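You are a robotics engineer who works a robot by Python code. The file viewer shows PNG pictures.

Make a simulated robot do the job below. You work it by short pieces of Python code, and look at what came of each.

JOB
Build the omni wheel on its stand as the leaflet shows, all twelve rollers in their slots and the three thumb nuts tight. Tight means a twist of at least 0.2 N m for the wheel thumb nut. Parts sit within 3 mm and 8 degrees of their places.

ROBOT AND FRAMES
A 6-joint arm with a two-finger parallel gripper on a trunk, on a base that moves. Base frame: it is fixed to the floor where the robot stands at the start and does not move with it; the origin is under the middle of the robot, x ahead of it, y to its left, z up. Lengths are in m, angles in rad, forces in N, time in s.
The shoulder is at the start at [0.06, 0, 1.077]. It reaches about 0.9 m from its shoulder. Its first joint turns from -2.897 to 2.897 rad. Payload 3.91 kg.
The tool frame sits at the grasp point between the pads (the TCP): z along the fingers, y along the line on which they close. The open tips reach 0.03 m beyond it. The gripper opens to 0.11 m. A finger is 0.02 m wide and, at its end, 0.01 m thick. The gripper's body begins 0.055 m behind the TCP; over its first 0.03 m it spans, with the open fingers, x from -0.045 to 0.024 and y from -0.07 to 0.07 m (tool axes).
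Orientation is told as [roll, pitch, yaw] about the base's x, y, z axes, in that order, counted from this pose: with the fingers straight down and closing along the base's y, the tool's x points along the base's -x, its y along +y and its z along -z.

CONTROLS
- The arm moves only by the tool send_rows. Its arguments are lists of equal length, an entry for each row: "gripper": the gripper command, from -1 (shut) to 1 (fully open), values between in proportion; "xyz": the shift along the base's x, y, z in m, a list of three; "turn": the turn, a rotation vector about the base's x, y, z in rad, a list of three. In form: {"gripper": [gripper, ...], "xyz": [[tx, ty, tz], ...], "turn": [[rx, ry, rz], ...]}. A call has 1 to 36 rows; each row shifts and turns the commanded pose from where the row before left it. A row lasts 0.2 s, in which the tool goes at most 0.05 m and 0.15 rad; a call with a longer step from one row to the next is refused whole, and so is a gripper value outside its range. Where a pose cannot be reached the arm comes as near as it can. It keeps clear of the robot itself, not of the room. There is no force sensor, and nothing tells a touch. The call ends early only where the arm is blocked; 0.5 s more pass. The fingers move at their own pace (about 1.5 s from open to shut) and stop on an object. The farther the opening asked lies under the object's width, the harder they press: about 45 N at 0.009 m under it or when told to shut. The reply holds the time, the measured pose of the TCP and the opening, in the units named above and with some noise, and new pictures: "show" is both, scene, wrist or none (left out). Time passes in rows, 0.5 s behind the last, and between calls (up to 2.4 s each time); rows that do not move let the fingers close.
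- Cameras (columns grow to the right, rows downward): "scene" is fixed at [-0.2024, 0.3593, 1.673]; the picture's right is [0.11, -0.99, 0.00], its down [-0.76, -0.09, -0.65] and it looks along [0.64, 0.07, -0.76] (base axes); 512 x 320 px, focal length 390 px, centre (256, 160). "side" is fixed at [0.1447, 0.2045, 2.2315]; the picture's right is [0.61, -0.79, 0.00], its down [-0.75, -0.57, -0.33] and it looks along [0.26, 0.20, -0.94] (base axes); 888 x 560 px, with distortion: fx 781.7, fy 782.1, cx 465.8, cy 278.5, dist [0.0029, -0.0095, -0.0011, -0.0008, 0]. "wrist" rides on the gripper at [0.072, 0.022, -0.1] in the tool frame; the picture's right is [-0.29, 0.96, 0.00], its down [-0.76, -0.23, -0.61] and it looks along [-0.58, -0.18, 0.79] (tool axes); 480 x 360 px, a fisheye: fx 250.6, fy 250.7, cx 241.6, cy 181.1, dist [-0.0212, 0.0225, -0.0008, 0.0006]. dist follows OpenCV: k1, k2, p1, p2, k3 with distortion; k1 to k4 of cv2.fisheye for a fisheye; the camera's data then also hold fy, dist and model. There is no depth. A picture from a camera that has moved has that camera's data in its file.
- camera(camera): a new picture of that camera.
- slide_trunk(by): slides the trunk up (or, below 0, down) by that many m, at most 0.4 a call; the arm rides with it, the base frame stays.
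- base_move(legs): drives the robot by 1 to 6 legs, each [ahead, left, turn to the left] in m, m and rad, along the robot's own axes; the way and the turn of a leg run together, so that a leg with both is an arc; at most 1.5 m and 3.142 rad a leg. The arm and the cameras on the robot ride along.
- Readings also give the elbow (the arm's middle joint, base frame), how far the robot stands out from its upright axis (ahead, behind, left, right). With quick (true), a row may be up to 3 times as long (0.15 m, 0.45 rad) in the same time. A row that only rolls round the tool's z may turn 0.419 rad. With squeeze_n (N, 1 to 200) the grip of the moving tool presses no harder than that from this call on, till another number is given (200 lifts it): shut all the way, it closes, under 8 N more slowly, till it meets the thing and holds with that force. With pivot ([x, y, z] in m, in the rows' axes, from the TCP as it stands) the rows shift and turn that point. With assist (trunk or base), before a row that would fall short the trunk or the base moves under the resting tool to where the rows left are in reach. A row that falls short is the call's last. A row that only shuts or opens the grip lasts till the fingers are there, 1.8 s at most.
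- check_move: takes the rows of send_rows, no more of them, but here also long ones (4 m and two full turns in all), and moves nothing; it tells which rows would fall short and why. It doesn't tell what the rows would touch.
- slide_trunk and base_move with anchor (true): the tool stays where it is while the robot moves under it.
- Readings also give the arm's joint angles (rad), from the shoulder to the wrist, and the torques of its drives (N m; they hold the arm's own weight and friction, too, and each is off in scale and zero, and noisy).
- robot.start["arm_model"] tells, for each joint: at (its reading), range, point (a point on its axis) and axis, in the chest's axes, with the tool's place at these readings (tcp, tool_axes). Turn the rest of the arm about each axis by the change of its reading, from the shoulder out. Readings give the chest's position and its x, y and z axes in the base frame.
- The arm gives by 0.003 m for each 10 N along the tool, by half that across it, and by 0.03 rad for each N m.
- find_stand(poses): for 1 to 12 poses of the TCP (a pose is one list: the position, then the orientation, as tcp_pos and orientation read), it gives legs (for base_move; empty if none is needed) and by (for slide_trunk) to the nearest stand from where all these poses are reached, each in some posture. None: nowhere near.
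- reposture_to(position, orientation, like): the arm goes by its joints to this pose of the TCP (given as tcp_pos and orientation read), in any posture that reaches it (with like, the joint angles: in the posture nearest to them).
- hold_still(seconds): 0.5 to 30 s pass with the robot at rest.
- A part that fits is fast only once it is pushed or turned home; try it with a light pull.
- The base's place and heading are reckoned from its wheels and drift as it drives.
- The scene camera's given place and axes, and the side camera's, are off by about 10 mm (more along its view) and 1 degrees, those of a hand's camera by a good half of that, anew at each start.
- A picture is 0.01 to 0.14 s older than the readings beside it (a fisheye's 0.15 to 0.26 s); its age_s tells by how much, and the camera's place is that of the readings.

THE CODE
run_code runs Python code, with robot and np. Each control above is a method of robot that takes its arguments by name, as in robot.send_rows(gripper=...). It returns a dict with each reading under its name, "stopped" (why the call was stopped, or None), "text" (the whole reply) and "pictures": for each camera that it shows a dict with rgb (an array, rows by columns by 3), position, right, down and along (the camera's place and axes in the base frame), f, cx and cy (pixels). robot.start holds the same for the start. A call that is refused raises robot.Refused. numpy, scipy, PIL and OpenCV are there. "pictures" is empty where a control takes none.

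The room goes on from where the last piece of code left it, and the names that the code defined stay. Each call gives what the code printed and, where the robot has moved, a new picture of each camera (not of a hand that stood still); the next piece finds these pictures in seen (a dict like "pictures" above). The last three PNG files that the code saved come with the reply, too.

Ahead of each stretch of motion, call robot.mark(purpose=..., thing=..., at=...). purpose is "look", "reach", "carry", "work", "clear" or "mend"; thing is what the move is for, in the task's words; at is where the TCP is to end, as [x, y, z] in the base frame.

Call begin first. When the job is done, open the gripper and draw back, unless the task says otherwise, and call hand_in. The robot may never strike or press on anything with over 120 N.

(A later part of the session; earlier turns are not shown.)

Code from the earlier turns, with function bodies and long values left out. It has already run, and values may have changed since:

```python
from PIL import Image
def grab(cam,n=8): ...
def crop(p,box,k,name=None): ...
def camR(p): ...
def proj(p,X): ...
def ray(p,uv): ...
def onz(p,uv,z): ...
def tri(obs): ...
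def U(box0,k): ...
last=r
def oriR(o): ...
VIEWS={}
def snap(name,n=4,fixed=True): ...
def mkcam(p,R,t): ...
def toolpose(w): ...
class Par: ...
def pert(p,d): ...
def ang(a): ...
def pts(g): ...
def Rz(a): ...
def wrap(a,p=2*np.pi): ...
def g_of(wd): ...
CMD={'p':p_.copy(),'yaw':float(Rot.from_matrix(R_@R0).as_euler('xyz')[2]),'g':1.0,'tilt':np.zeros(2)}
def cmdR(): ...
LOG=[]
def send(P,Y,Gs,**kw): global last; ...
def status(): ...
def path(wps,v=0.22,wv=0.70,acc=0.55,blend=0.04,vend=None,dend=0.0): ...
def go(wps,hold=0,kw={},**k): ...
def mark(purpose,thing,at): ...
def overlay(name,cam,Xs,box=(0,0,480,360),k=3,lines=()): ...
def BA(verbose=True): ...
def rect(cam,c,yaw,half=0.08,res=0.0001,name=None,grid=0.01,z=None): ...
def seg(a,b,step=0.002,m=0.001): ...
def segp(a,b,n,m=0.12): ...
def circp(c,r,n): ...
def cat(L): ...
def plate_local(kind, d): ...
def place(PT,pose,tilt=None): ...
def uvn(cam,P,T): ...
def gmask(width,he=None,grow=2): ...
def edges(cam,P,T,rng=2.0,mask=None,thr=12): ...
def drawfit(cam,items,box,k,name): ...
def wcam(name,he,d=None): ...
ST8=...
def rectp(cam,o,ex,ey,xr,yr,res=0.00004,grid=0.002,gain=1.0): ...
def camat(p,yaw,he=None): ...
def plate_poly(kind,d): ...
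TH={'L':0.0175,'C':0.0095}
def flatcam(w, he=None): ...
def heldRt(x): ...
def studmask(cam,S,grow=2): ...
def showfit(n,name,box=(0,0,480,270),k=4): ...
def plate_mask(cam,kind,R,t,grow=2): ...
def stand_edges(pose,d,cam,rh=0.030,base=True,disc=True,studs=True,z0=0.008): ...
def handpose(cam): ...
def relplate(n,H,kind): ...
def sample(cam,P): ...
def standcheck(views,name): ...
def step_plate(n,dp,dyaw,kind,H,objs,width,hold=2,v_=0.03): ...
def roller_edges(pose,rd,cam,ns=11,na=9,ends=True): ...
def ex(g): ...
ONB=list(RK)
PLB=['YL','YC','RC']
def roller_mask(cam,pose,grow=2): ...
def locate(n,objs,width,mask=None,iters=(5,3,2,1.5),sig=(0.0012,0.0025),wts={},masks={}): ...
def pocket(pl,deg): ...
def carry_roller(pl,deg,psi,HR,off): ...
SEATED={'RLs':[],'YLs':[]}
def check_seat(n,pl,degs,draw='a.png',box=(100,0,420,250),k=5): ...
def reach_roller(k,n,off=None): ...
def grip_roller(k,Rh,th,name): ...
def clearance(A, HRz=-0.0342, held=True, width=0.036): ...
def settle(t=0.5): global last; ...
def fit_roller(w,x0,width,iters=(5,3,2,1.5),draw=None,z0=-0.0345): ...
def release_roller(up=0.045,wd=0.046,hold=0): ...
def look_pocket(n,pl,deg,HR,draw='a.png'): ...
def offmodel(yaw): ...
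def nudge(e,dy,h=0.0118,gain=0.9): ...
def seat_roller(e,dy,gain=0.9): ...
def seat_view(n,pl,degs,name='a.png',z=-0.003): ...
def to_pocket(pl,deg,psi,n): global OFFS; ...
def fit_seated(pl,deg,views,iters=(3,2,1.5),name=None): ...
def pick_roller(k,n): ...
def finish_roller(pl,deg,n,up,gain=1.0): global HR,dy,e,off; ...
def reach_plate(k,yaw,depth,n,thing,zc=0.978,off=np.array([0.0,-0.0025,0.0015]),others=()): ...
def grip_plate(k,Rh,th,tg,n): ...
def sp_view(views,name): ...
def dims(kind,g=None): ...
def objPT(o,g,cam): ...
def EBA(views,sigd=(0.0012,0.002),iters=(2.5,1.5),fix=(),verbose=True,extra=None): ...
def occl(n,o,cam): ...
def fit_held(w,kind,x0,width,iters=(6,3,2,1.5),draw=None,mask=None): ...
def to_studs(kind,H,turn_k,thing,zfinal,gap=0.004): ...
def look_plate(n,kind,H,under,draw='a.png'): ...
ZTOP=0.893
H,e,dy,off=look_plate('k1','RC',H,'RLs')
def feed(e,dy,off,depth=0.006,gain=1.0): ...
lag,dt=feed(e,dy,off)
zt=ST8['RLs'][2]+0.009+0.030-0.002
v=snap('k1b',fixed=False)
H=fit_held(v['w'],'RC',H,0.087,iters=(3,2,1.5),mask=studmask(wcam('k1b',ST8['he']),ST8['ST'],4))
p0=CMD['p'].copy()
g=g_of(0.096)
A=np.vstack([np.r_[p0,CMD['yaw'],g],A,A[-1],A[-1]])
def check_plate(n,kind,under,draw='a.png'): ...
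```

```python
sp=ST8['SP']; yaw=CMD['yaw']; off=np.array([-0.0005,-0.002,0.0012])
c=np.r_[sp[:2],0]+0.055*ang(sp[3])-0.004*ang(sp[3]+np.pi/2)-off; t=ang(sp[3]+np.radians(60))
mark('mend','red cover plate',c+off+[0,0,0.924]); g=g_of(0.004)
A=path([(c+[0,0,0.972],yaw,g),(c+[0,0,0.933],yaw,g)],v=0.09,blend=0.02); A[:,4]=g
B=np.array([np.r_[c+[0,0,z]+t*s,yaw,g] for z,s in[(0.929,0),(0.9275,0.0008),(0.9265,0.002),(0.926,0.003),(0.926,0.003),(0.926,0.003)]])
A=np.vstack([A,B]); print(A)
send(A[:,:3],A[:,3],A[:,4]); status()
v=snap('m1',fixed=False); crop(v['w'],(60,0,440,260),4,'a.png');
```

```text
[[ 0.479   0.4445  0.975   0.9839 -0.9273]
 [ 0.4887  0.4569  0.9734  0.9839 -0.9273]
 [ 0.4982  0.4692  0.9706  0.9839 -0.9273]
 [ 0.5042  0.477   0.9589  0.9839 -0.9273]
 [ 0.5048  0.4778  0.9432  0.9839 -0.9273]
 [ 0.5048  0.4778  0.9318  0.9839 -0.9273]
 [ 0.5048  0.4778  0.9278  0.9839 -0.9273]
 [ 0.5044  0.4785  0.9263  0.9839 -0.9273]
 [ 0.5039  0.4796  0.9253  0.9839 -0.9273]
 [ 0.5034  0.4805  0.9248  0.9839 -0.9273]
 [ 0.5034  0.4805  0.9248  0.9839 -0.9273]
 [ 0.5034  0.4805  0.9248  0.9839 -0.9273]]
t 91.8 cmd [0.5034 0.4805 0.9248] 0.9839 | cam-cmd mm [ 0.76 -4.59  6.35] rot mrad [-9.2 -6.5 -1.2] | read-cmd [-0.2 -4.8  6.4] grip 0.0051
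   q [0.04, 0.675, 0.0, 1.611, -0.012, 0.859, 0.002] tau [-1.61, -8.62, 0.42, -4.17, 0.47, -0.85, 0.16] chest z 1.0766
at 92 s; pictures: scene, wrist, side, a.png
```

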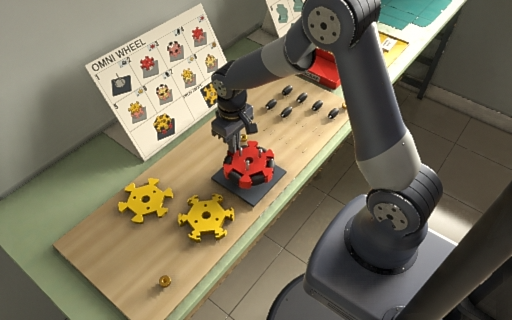

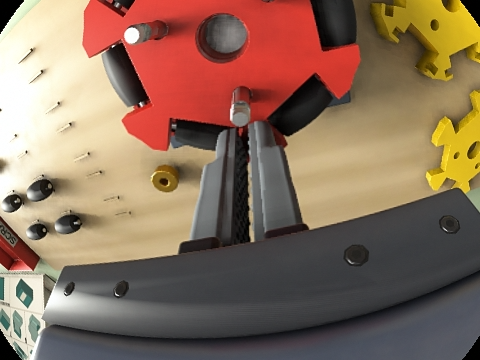

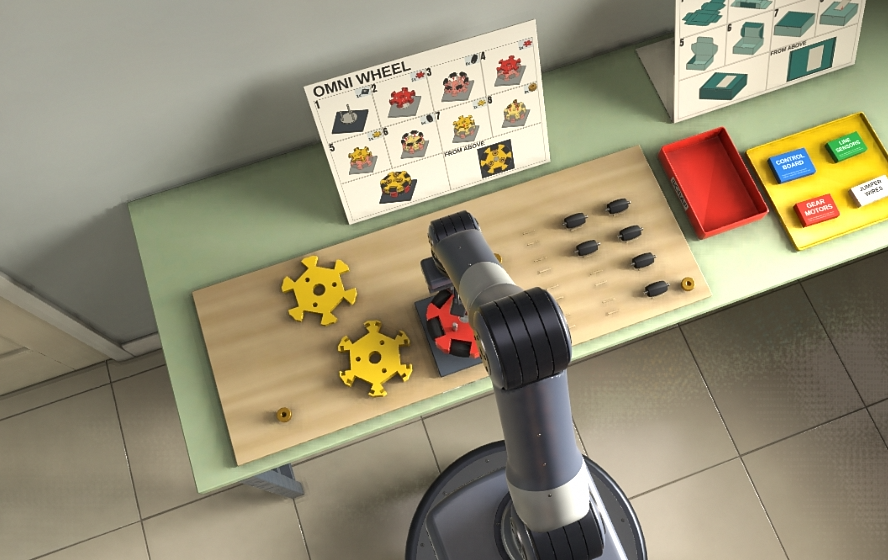

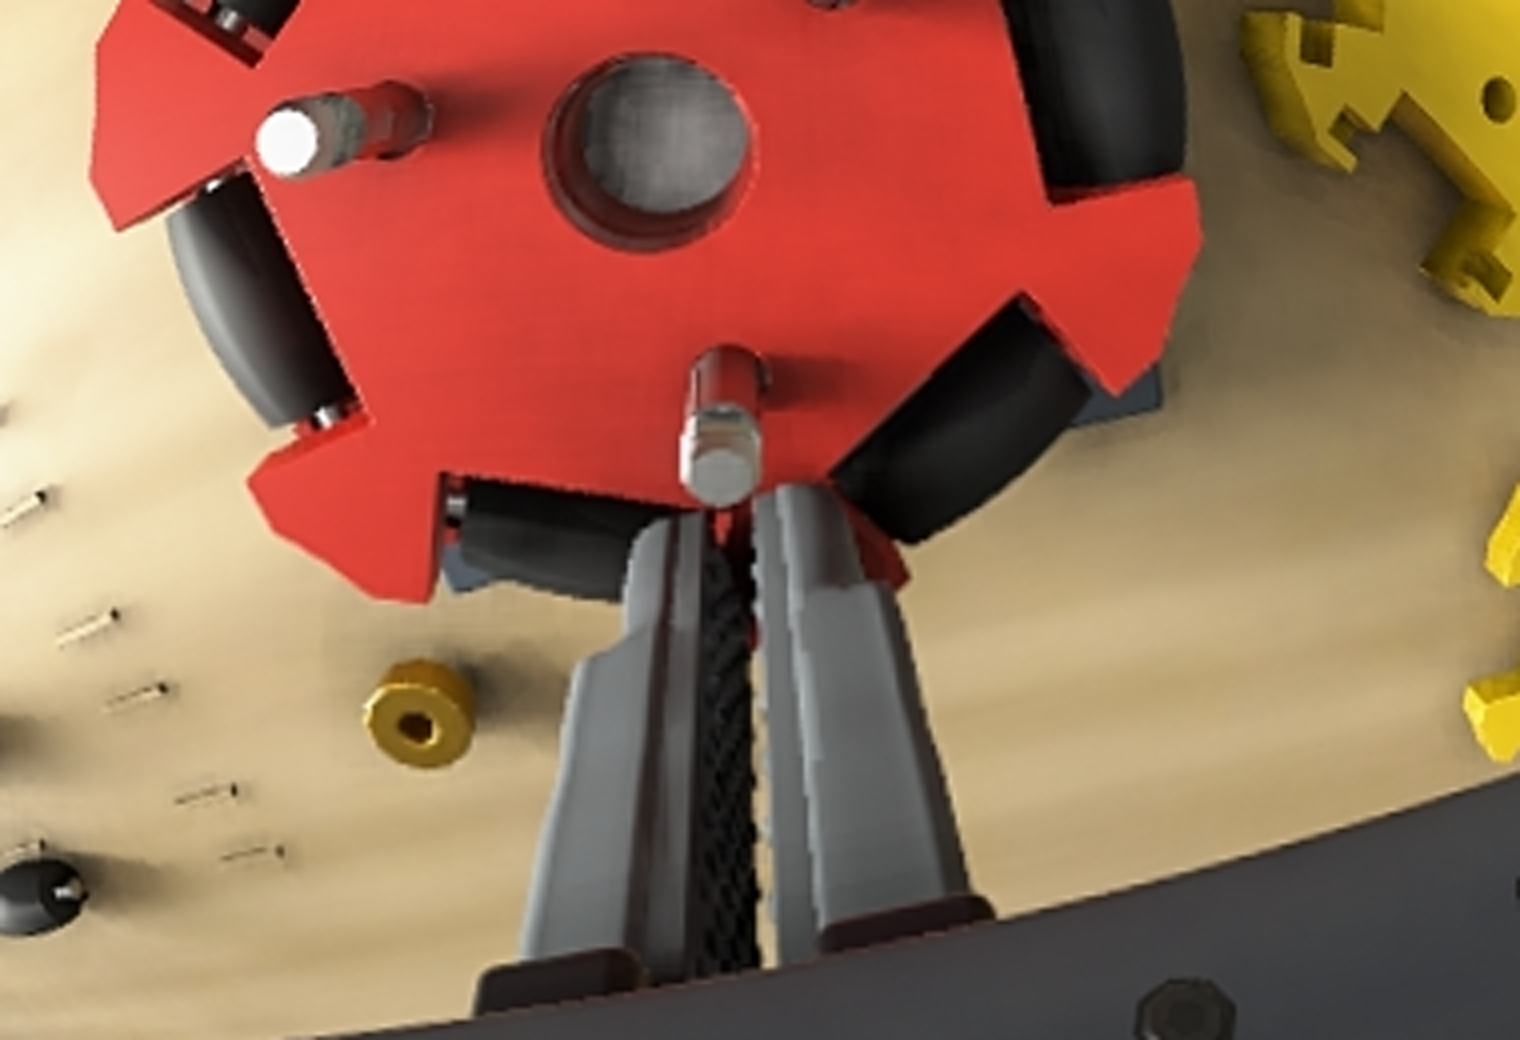

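```python
ST8['RCs']=check_plate('m1','RC','RLs',draw='a.png')
cam=wcam('m1',ST8['he'],ST8['dm1']); s=ST8['RLs']
ims=[]
for dg in(-30,-90,30):
    c,phi=pocket('RLs',dg); im=rectp(cam,c+[0,0,0.0],ang(phi+np.pi/2),ang(phi),(-0.035,0.035),(-0.018,0.018),res=0.00006,grid=0.002,gain=1.8); ims.append(im)
Image.fromarray(np.vstack(ims)).save('b.png')
for dg,vs in[(-30,['c1','h2e','h3b','ch3','h6','ch6']),(30,['h3','h3b','ch3']),(90,['ch3','h4','ch4']),(150,['ch4','h6','ch6']),(-150,['ch5','h6','ch6']),(-90,['ch6'])]: fit_seated('RLs',dg,vs)
```

```text
locate m1 [ 0.19 -0.15  0.42  0.54  1.16  0.09] n [33, 39, 39, 38, 28, 0, 0, 75, 76] mad 0.13 hand-cmd [ 0.84 -4.69  6.73]
held [-54.55   4.4  -31.61   6.02 -54.68   9.12] n 98 mad 0.3
RC top centre minus lower top [-0.16  0.02 16.02] tilt [-45.7  46.5] dyaw 4.8
seated RLs -30 radial -0.71 axial 0.42 height -1.83 (+-0.15) dyaw -5.2 pitch -8.4 mrad n [34, 29, 27, 23, 34, 34]
seated RLs 30 radial 0.29 axial 0.10 height -3.53 (+-0.29) dyaw 2.2 pitch -2.8 mrad n [33, 35, 33]
seated RLs 90 radial 0.30 axial -0.34 height -3.70 (+-0.25) dyaw -2.9 pitch -2.8 mrad n [31, 14, 10]
seated RLs 150 radial -0.43 axial 0.11 height -3.63 (+-0.10) dyaw -7.2 pitch 1.7 mrad n [28, 25, 24]
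seated RLs -150 radial -0.52 axial -0.43 height -2.33 (+-0.26) dyaw 4.8 pitch 6.3 mrad n [16, 32, 32]
seated RLs -90 radial 1.41 axial -1.39 height -5.67 (+-1.15) dyaw 4.0 pitch 0.0 mrad n [26]
at 92 s; pictures: a.png, b.png
```

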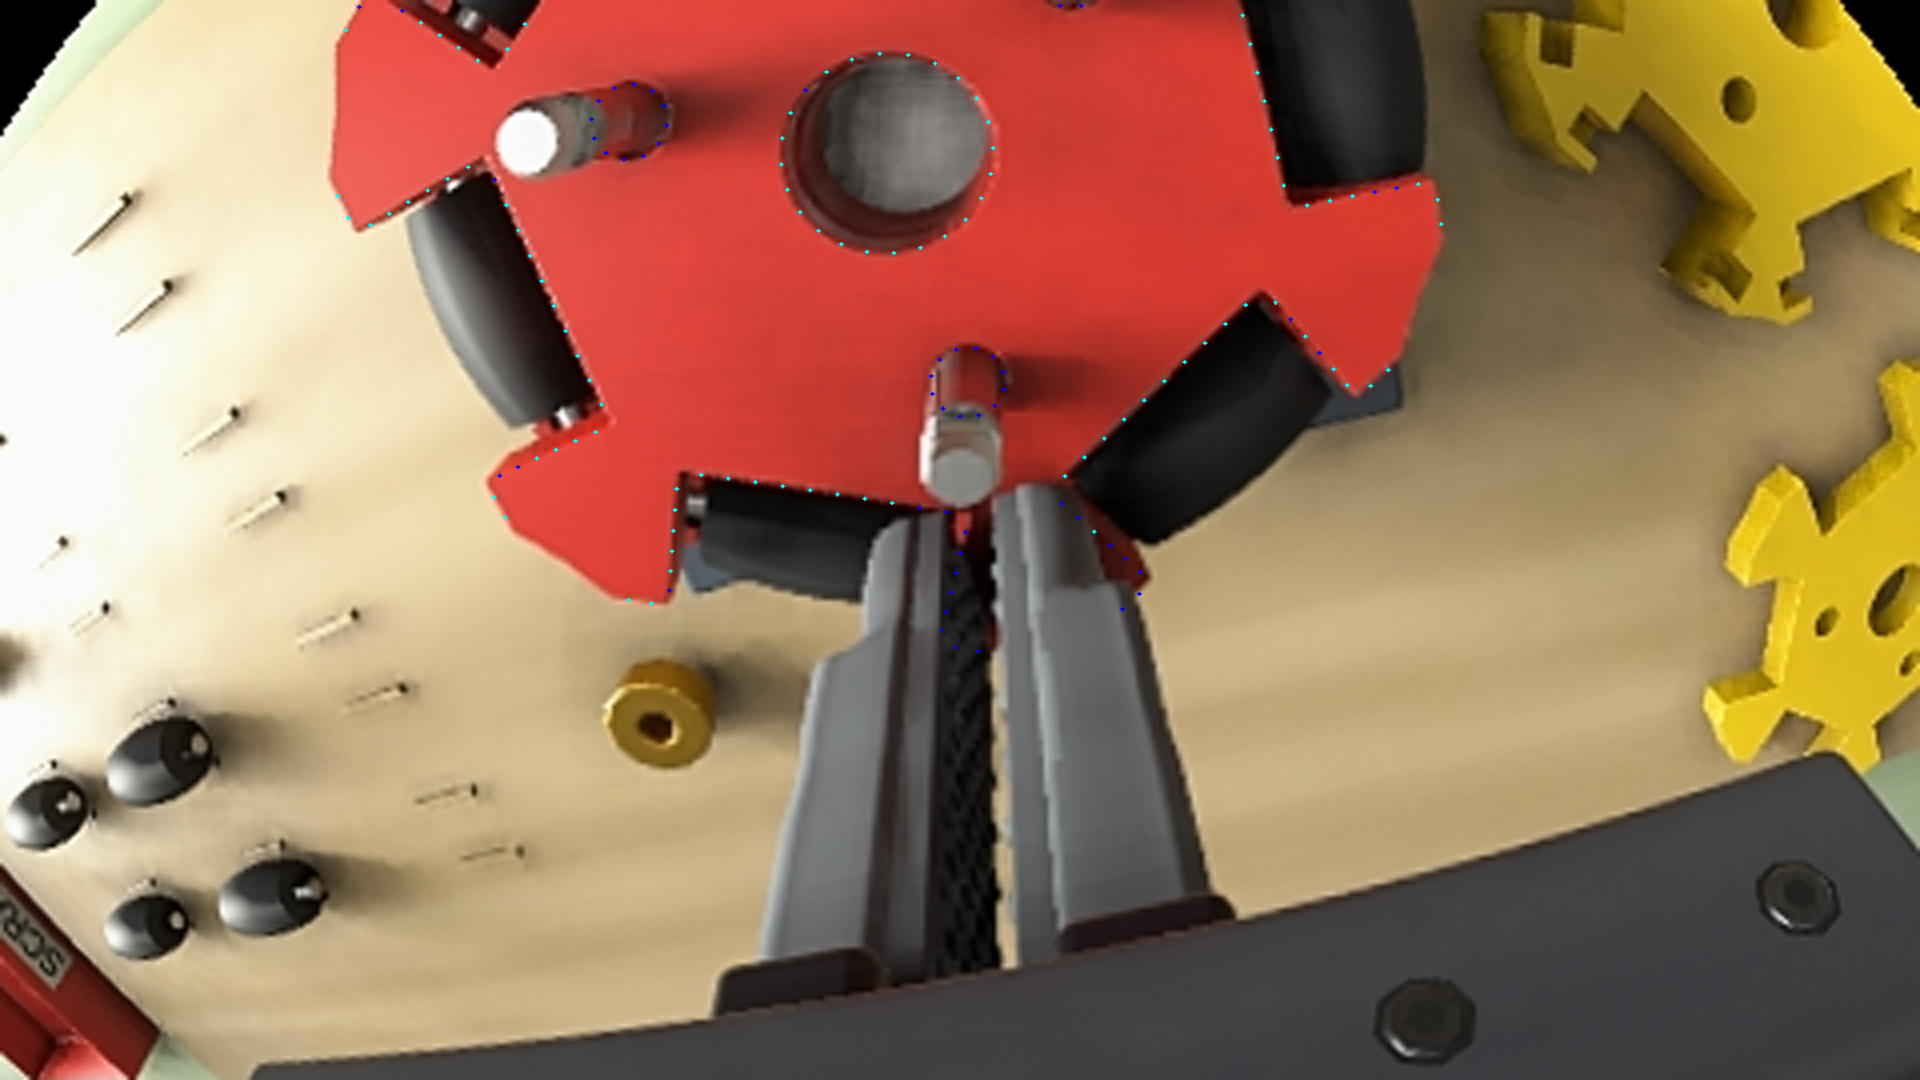

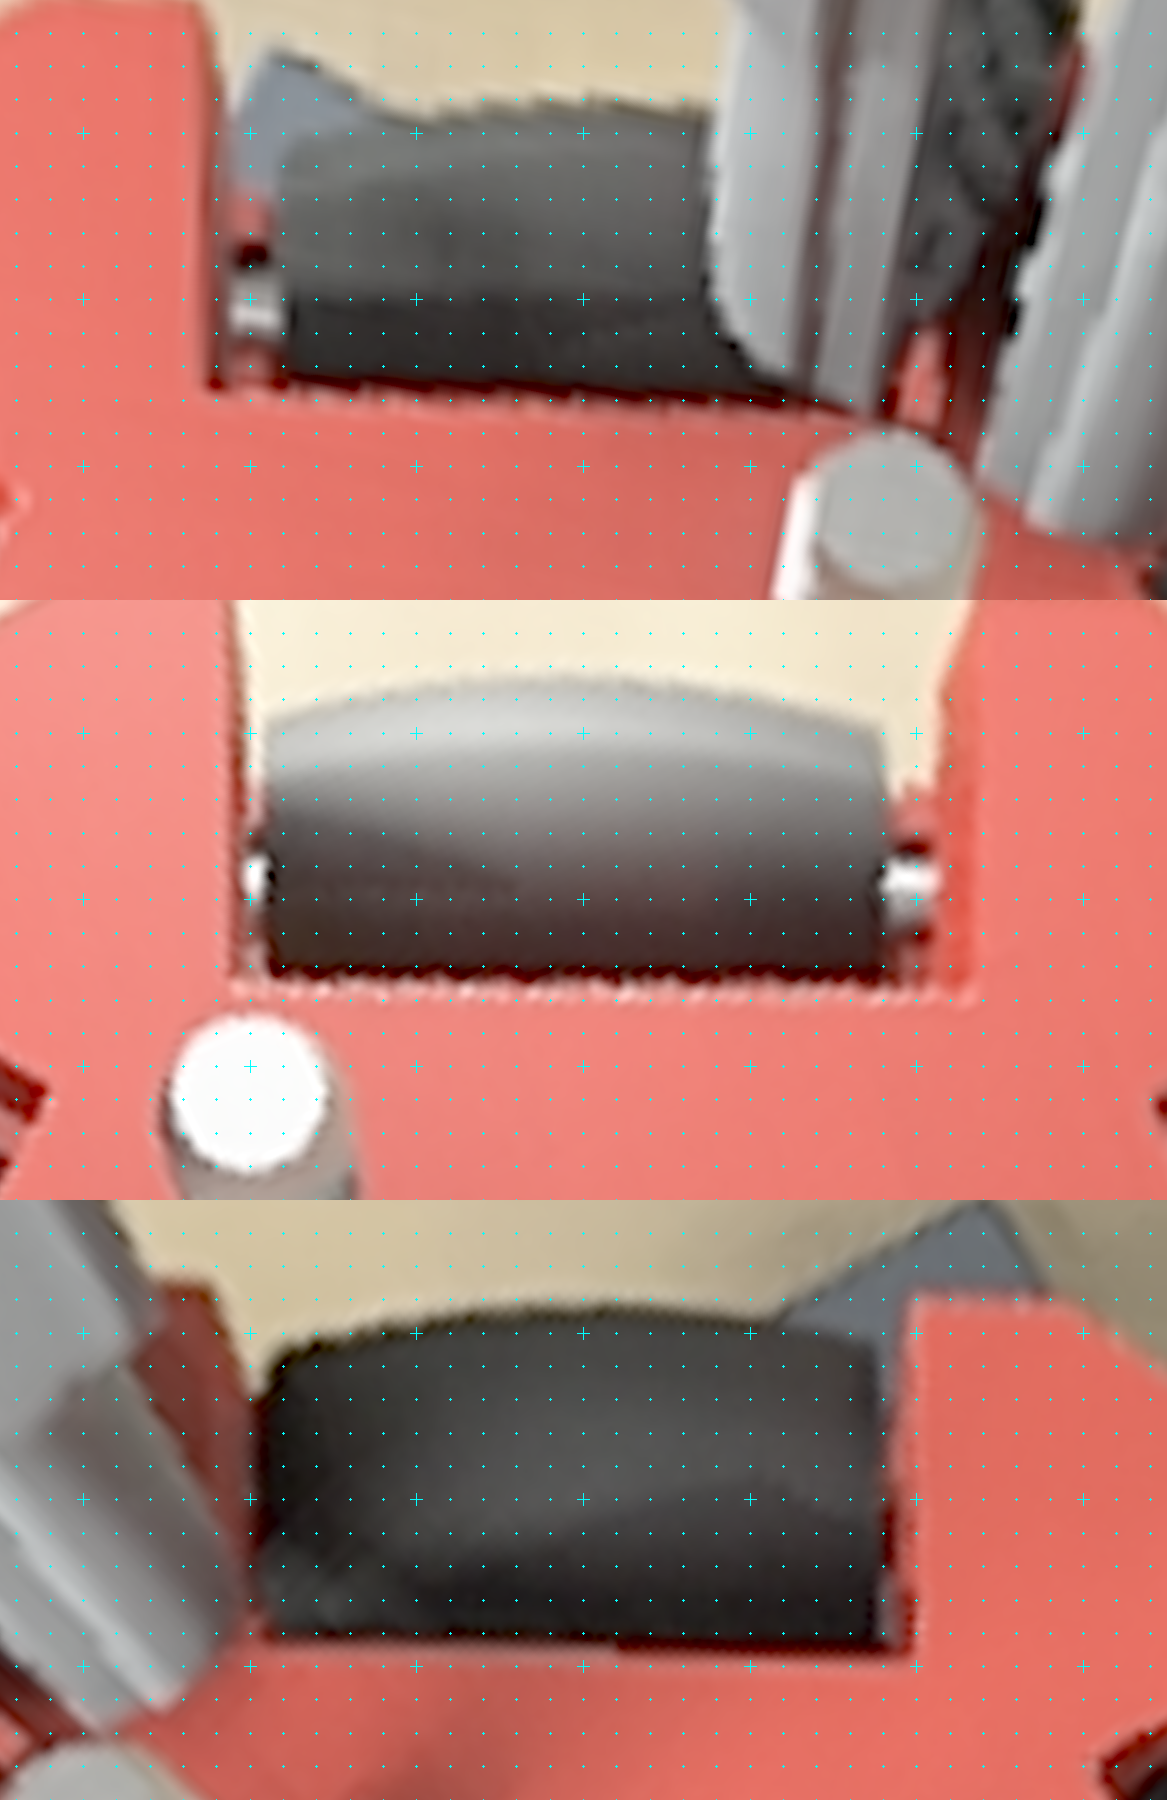

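```python
c,phi=pocket('RLs',-30); t=ang(phi+np.pi/2); off=np.array([-0.001,-0.002,0.0012])
pr=c+0.002*ang(phi)+0.002*t-off; pr[2]=0
mark('mend','roller under the red cover',c+[0,0,0.0388]); g=g_of(0.0)
go([(np.r_[CMD['p'][:2],0.945],CMD['yaw'],g),(pr+[0,0,0.945],phi,g),(pr+[0,0,0.938],phi,g)],v=0.1,blend=0.008,hold=3)
ST8['RCs']=check_plate('m2','RC','RLs',draw='a.png')
```

```text
t 93.7 cmd [0.5245 0.463  0.938 ] 0.4609 | cam-cmd mm [ 0.33 -3.    0.01] rot mrad [-4.1  0.5  4.2] | read-cmd [ 0.8 -1.9  2. ] grip 0.0
   q [0.105, 0.656, 0.0, 1.611, -0.002, 0.876, 0.449] tau [-0.16, -14.62, 0.19, -6.13, -0.18, -0.07, 0.03] chest z 1.0772
locate m2 [-0.07  0.54  0.96  0.78 -0.16 -1.94] n [39, 0, 0, 31, 0, 24, 40, 0, 0] mad 0.18 hand-cmd [ 0.3  -2.52  0.99]
held [-60.9   -1.3  -44.92 523.86  12.77   2.01] n 113 mad 0.24
RC top centre minus lower top [ 0.24 -0.56 10.1 ] tilt [ 7.8 -7.2] dyaw 3.3
at 94 s; pictures: scene, wrist, side, a.png
```

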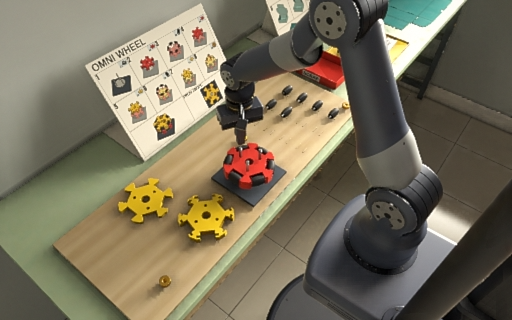

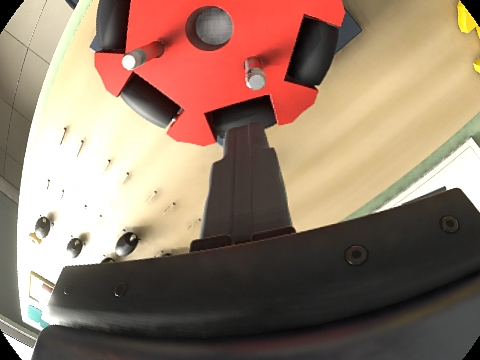

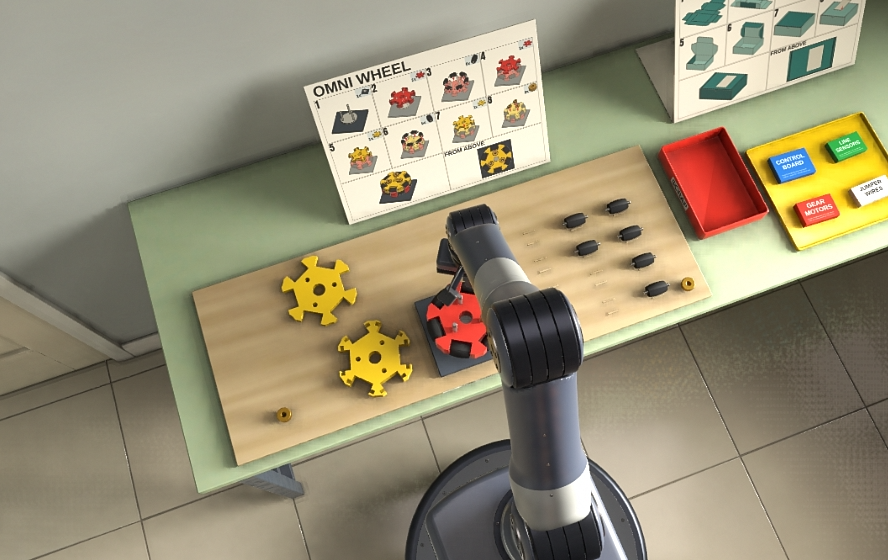

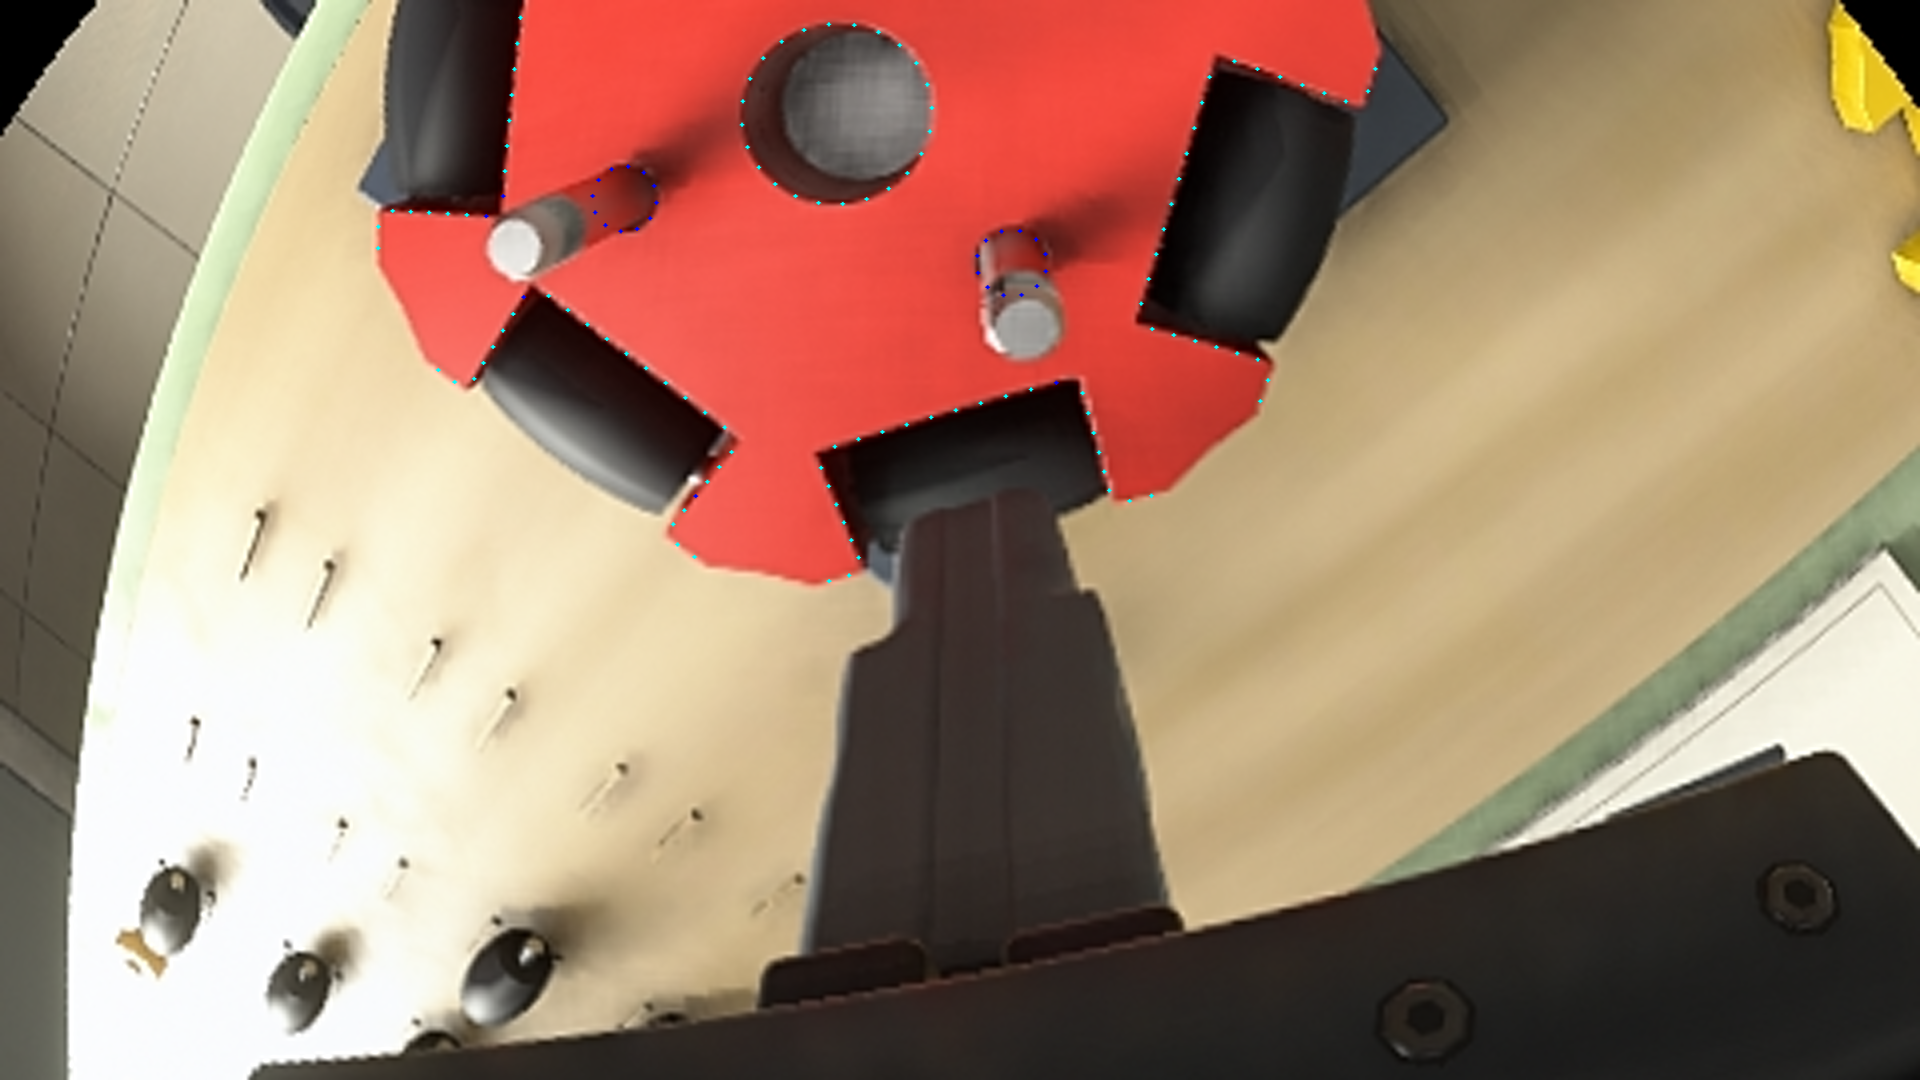

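```python
def reach_plate(k,yaw,depth,n,thing,zc=0.978,off=None,others=(),rise=False):
    off=offmodel(yaw)*[1,1,0]+[0,0,0.0012] if off is None else off
    pp=ST8[k]; gz=pp[2]+0.03-depth; pre=np.r_[pp[:2],pp[2]+0.03+0.016]-off; p0=CMD['p'].copy(); g=g_of(0.104)
    mark('reach',thing,np.r_[pp[:2],gz])
    a=p0[:2]; b=pre[:2]
    wps=[(np.r_[a,zc],CMD['yaw'],CMD['g']+0.3*(g-CMD['g']))] if rise else []
    wps+=[(np.r_[a+(b-a)*0.3,zc],CMD['yaw']+0.35*(yaw-CMD['yaw']),0.3*CMD['g']+0.7*g),(np.r_[a+(b-a)*0.7,zc],CMD['yaw']+0.8*(yaw-CMD['yaw']),g),(np.r_[b,pre[2]+0.045],yaw,g),(pre,yaw,g)]
    A=path(wps,blend=0.025,vend=0.05,dend=0.008)
    cl=min(clearance(A,held=False,width=wd) for wd in(0.01,0.046,0.075,0.104)); print('clearance',round(cl,4)); assert cl>0.002
    go(wps,blend=0.025,vend=0.05,dend=0.008,hold=2)
    v=snap(n,fixed=False); Rh,th=locate(n,[k]+list(others),last['grip_width'])
    print('plate in hand',(Rh.T@(pp[:3]-th)*1e3).round(2),'dyaw',wrap(np.arctan2(Rh[1,0],Rh[0,0])-yaw)*1e3)
    return Rh,th,np.r_[pp[:2],gz]
Rh,th,tg=reach_plate('YL',float(ST8['YL'][3]+np.pi/6),0.013,'p8','yellow slotted wheel plate',others=['YC'],rise=True)
showfit('p8','a.png')
Sx=grab('scene',8); crop(Sx,(205,130,300,210),14,'b.png');
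```

```text
clearance 0.0151
t 96.0 cmd [0.3237 0.5292 0.8927] 0.7433 | cam-cmd mm [-0.04 -2.67  2.4 ] rot mrad [ 0.6 -0.7 -4.5] | read-cmd [-2.2 -3.5  2.2] grip 0.1036
   q [-0.396, 0.712, 0.0, 1.705, 0.002, 0.723, 0.672] tau [0.03, -14.31, 0.13, -4.46, -0.08, -0.09, 0.07] chest z 1.0772
locate p8 [-0.88  0.39  0.12 -0.02  0.57  1.76] n [233, 10] mad 0.15 hand-cmd [-1.02 -2.19  2.5 ]
plate in hand [  0.77  -0.28 -47.3 ] dyaw -2.7353015514592904
at 96 s; pictures: scene, wrist, side, a.png, b.png
```

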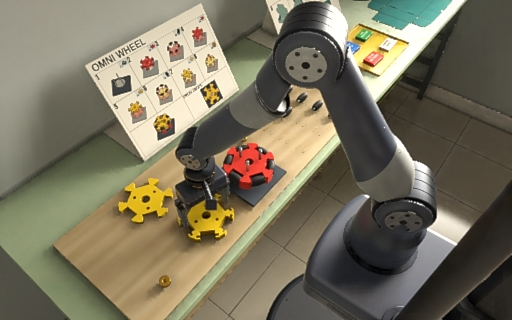

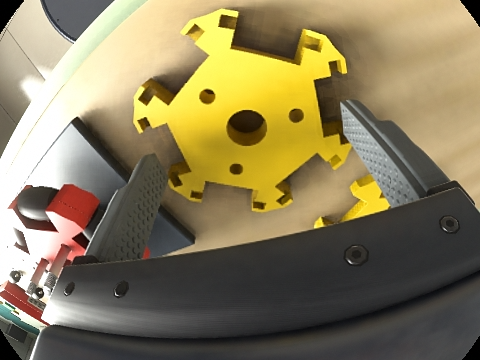

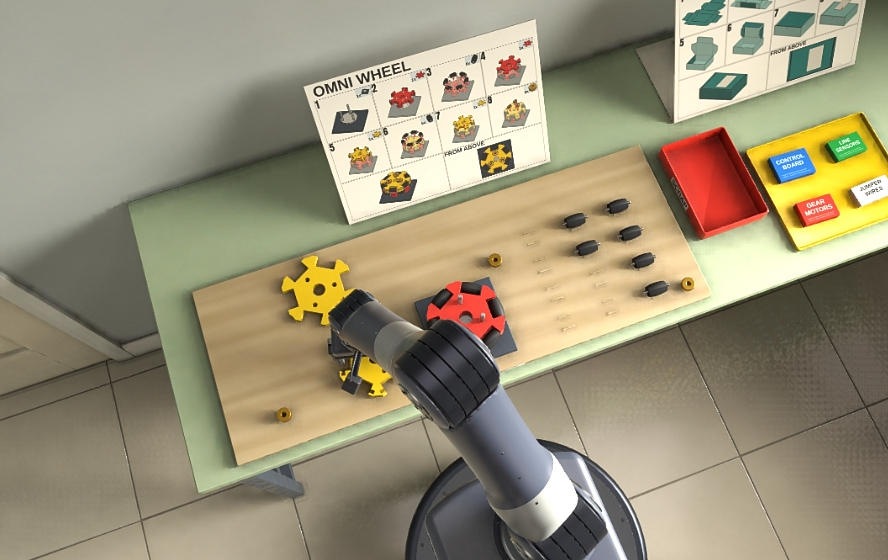

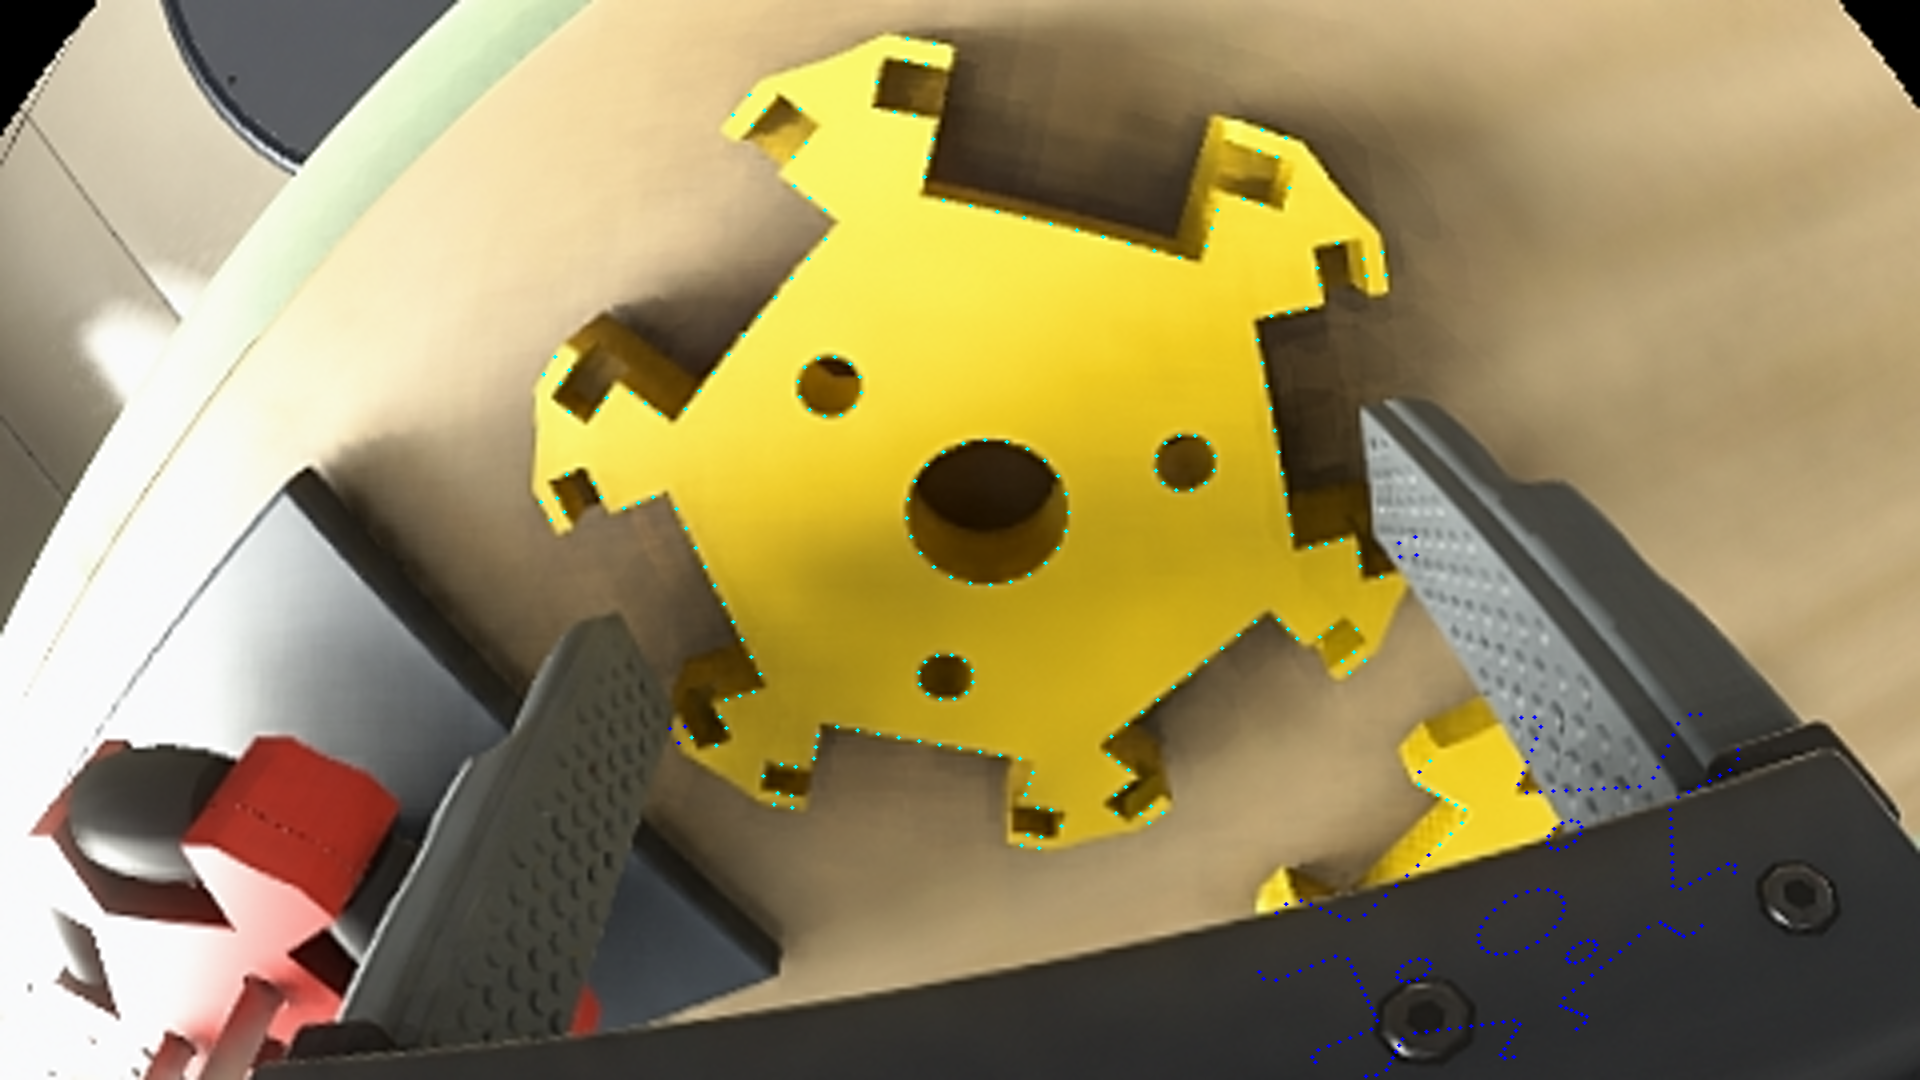

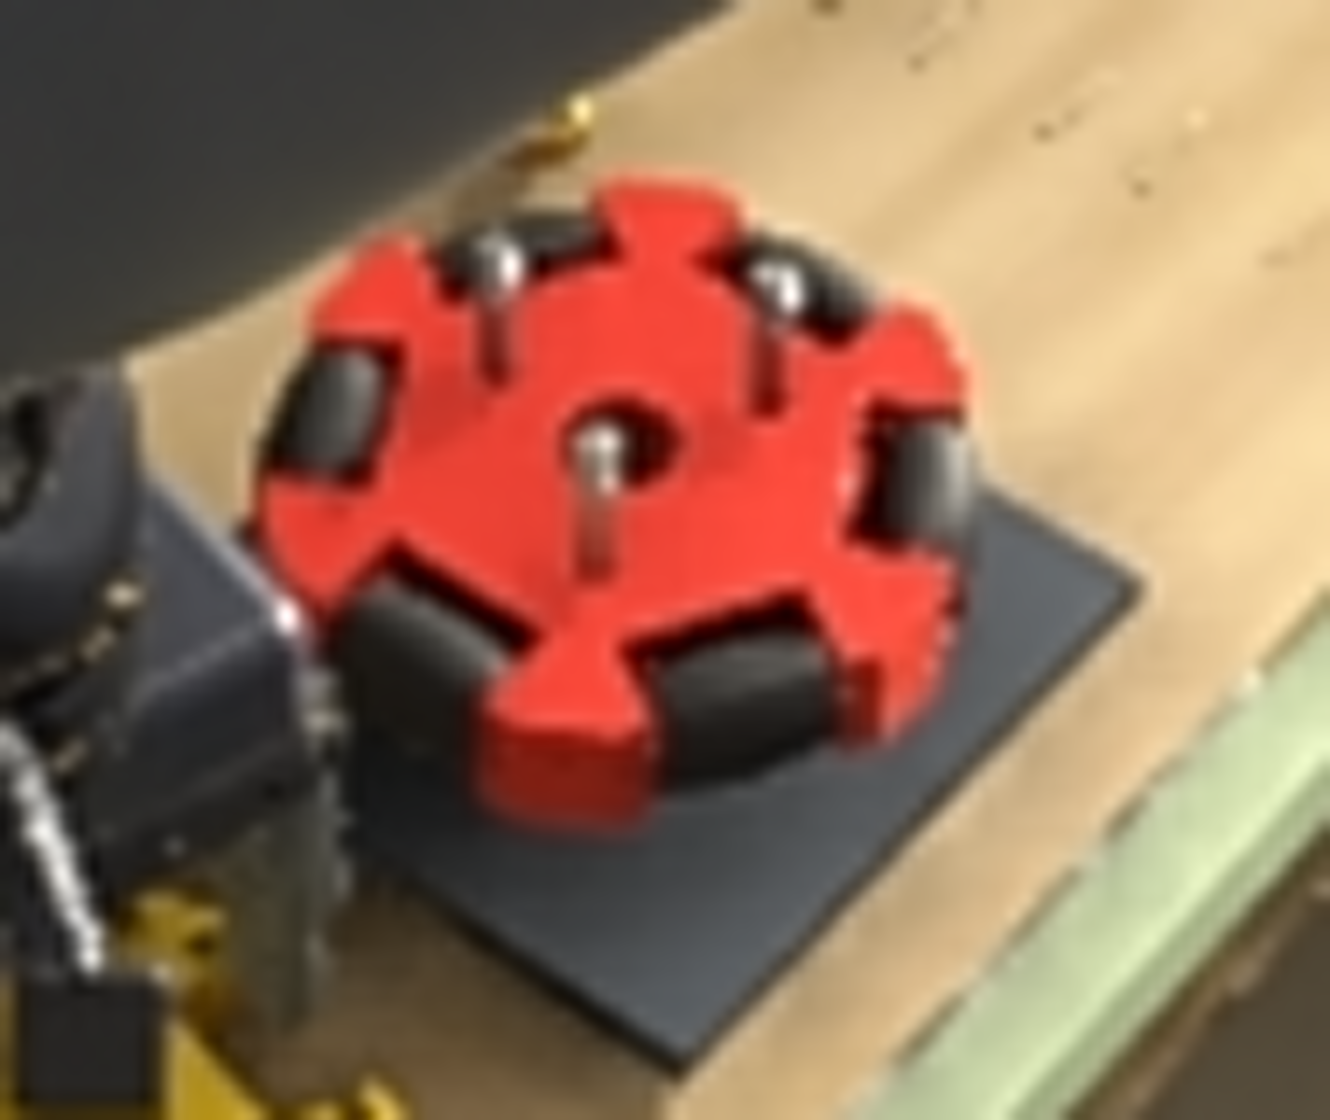

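```python
import inspect
print(Rh,th,tg)
H=grip_plate('YL',Rh,th,tg,'g8')
print(H)
ST8['RCs']=np.r_[0.4708,0.4322,0.8939,0.9855]; ZTOP=0.895
cam=flatcam(VIEWS['g8']['w']); fit_held(VIEWS['g8']['w'],'YL',H,last['grip_width'],iters=(2,1.5),draw='a.png')
```

```text
[[ 0.7381 -0.6747 -0.0001]
 [ 0.6747  0.7381 -0.0006]
 [ 0.0005  0.0003  1.    ]] [0.3227 0.527  0.8952] [0.3235 0.5273 0.8649]
t 97.7 cmd [0.3245 0.5295 0.8624] 0.7433 | cam-cmd mm [-0.56 -2.79  1.03] rot mrad [-0.9 -1.9  0.9] | read-cmd [-0.6 -4.4  1.4] grip 0.0879
   q [-0.394, 0.787, 0.0, 1.707, 0.0, 0.648, 0.665] tau [0.05, -15.11, 0.12, -4.16, -0.13, -0.04, 0.08] chest z 1.0772
held [   0.2    -0.    -15.15 -528.59   -0.71   -1.29] n 187 mad 0.14
[ 0.0002 -0.     -0.0152 -0.5286 -0.0007 -0.0013]
held [   0.2    -0.    -15.15 -528.59   -0.71   -1.29] n 187 mad 0.14
at 98 s; pictures: scene, wrist, side, a.png
```

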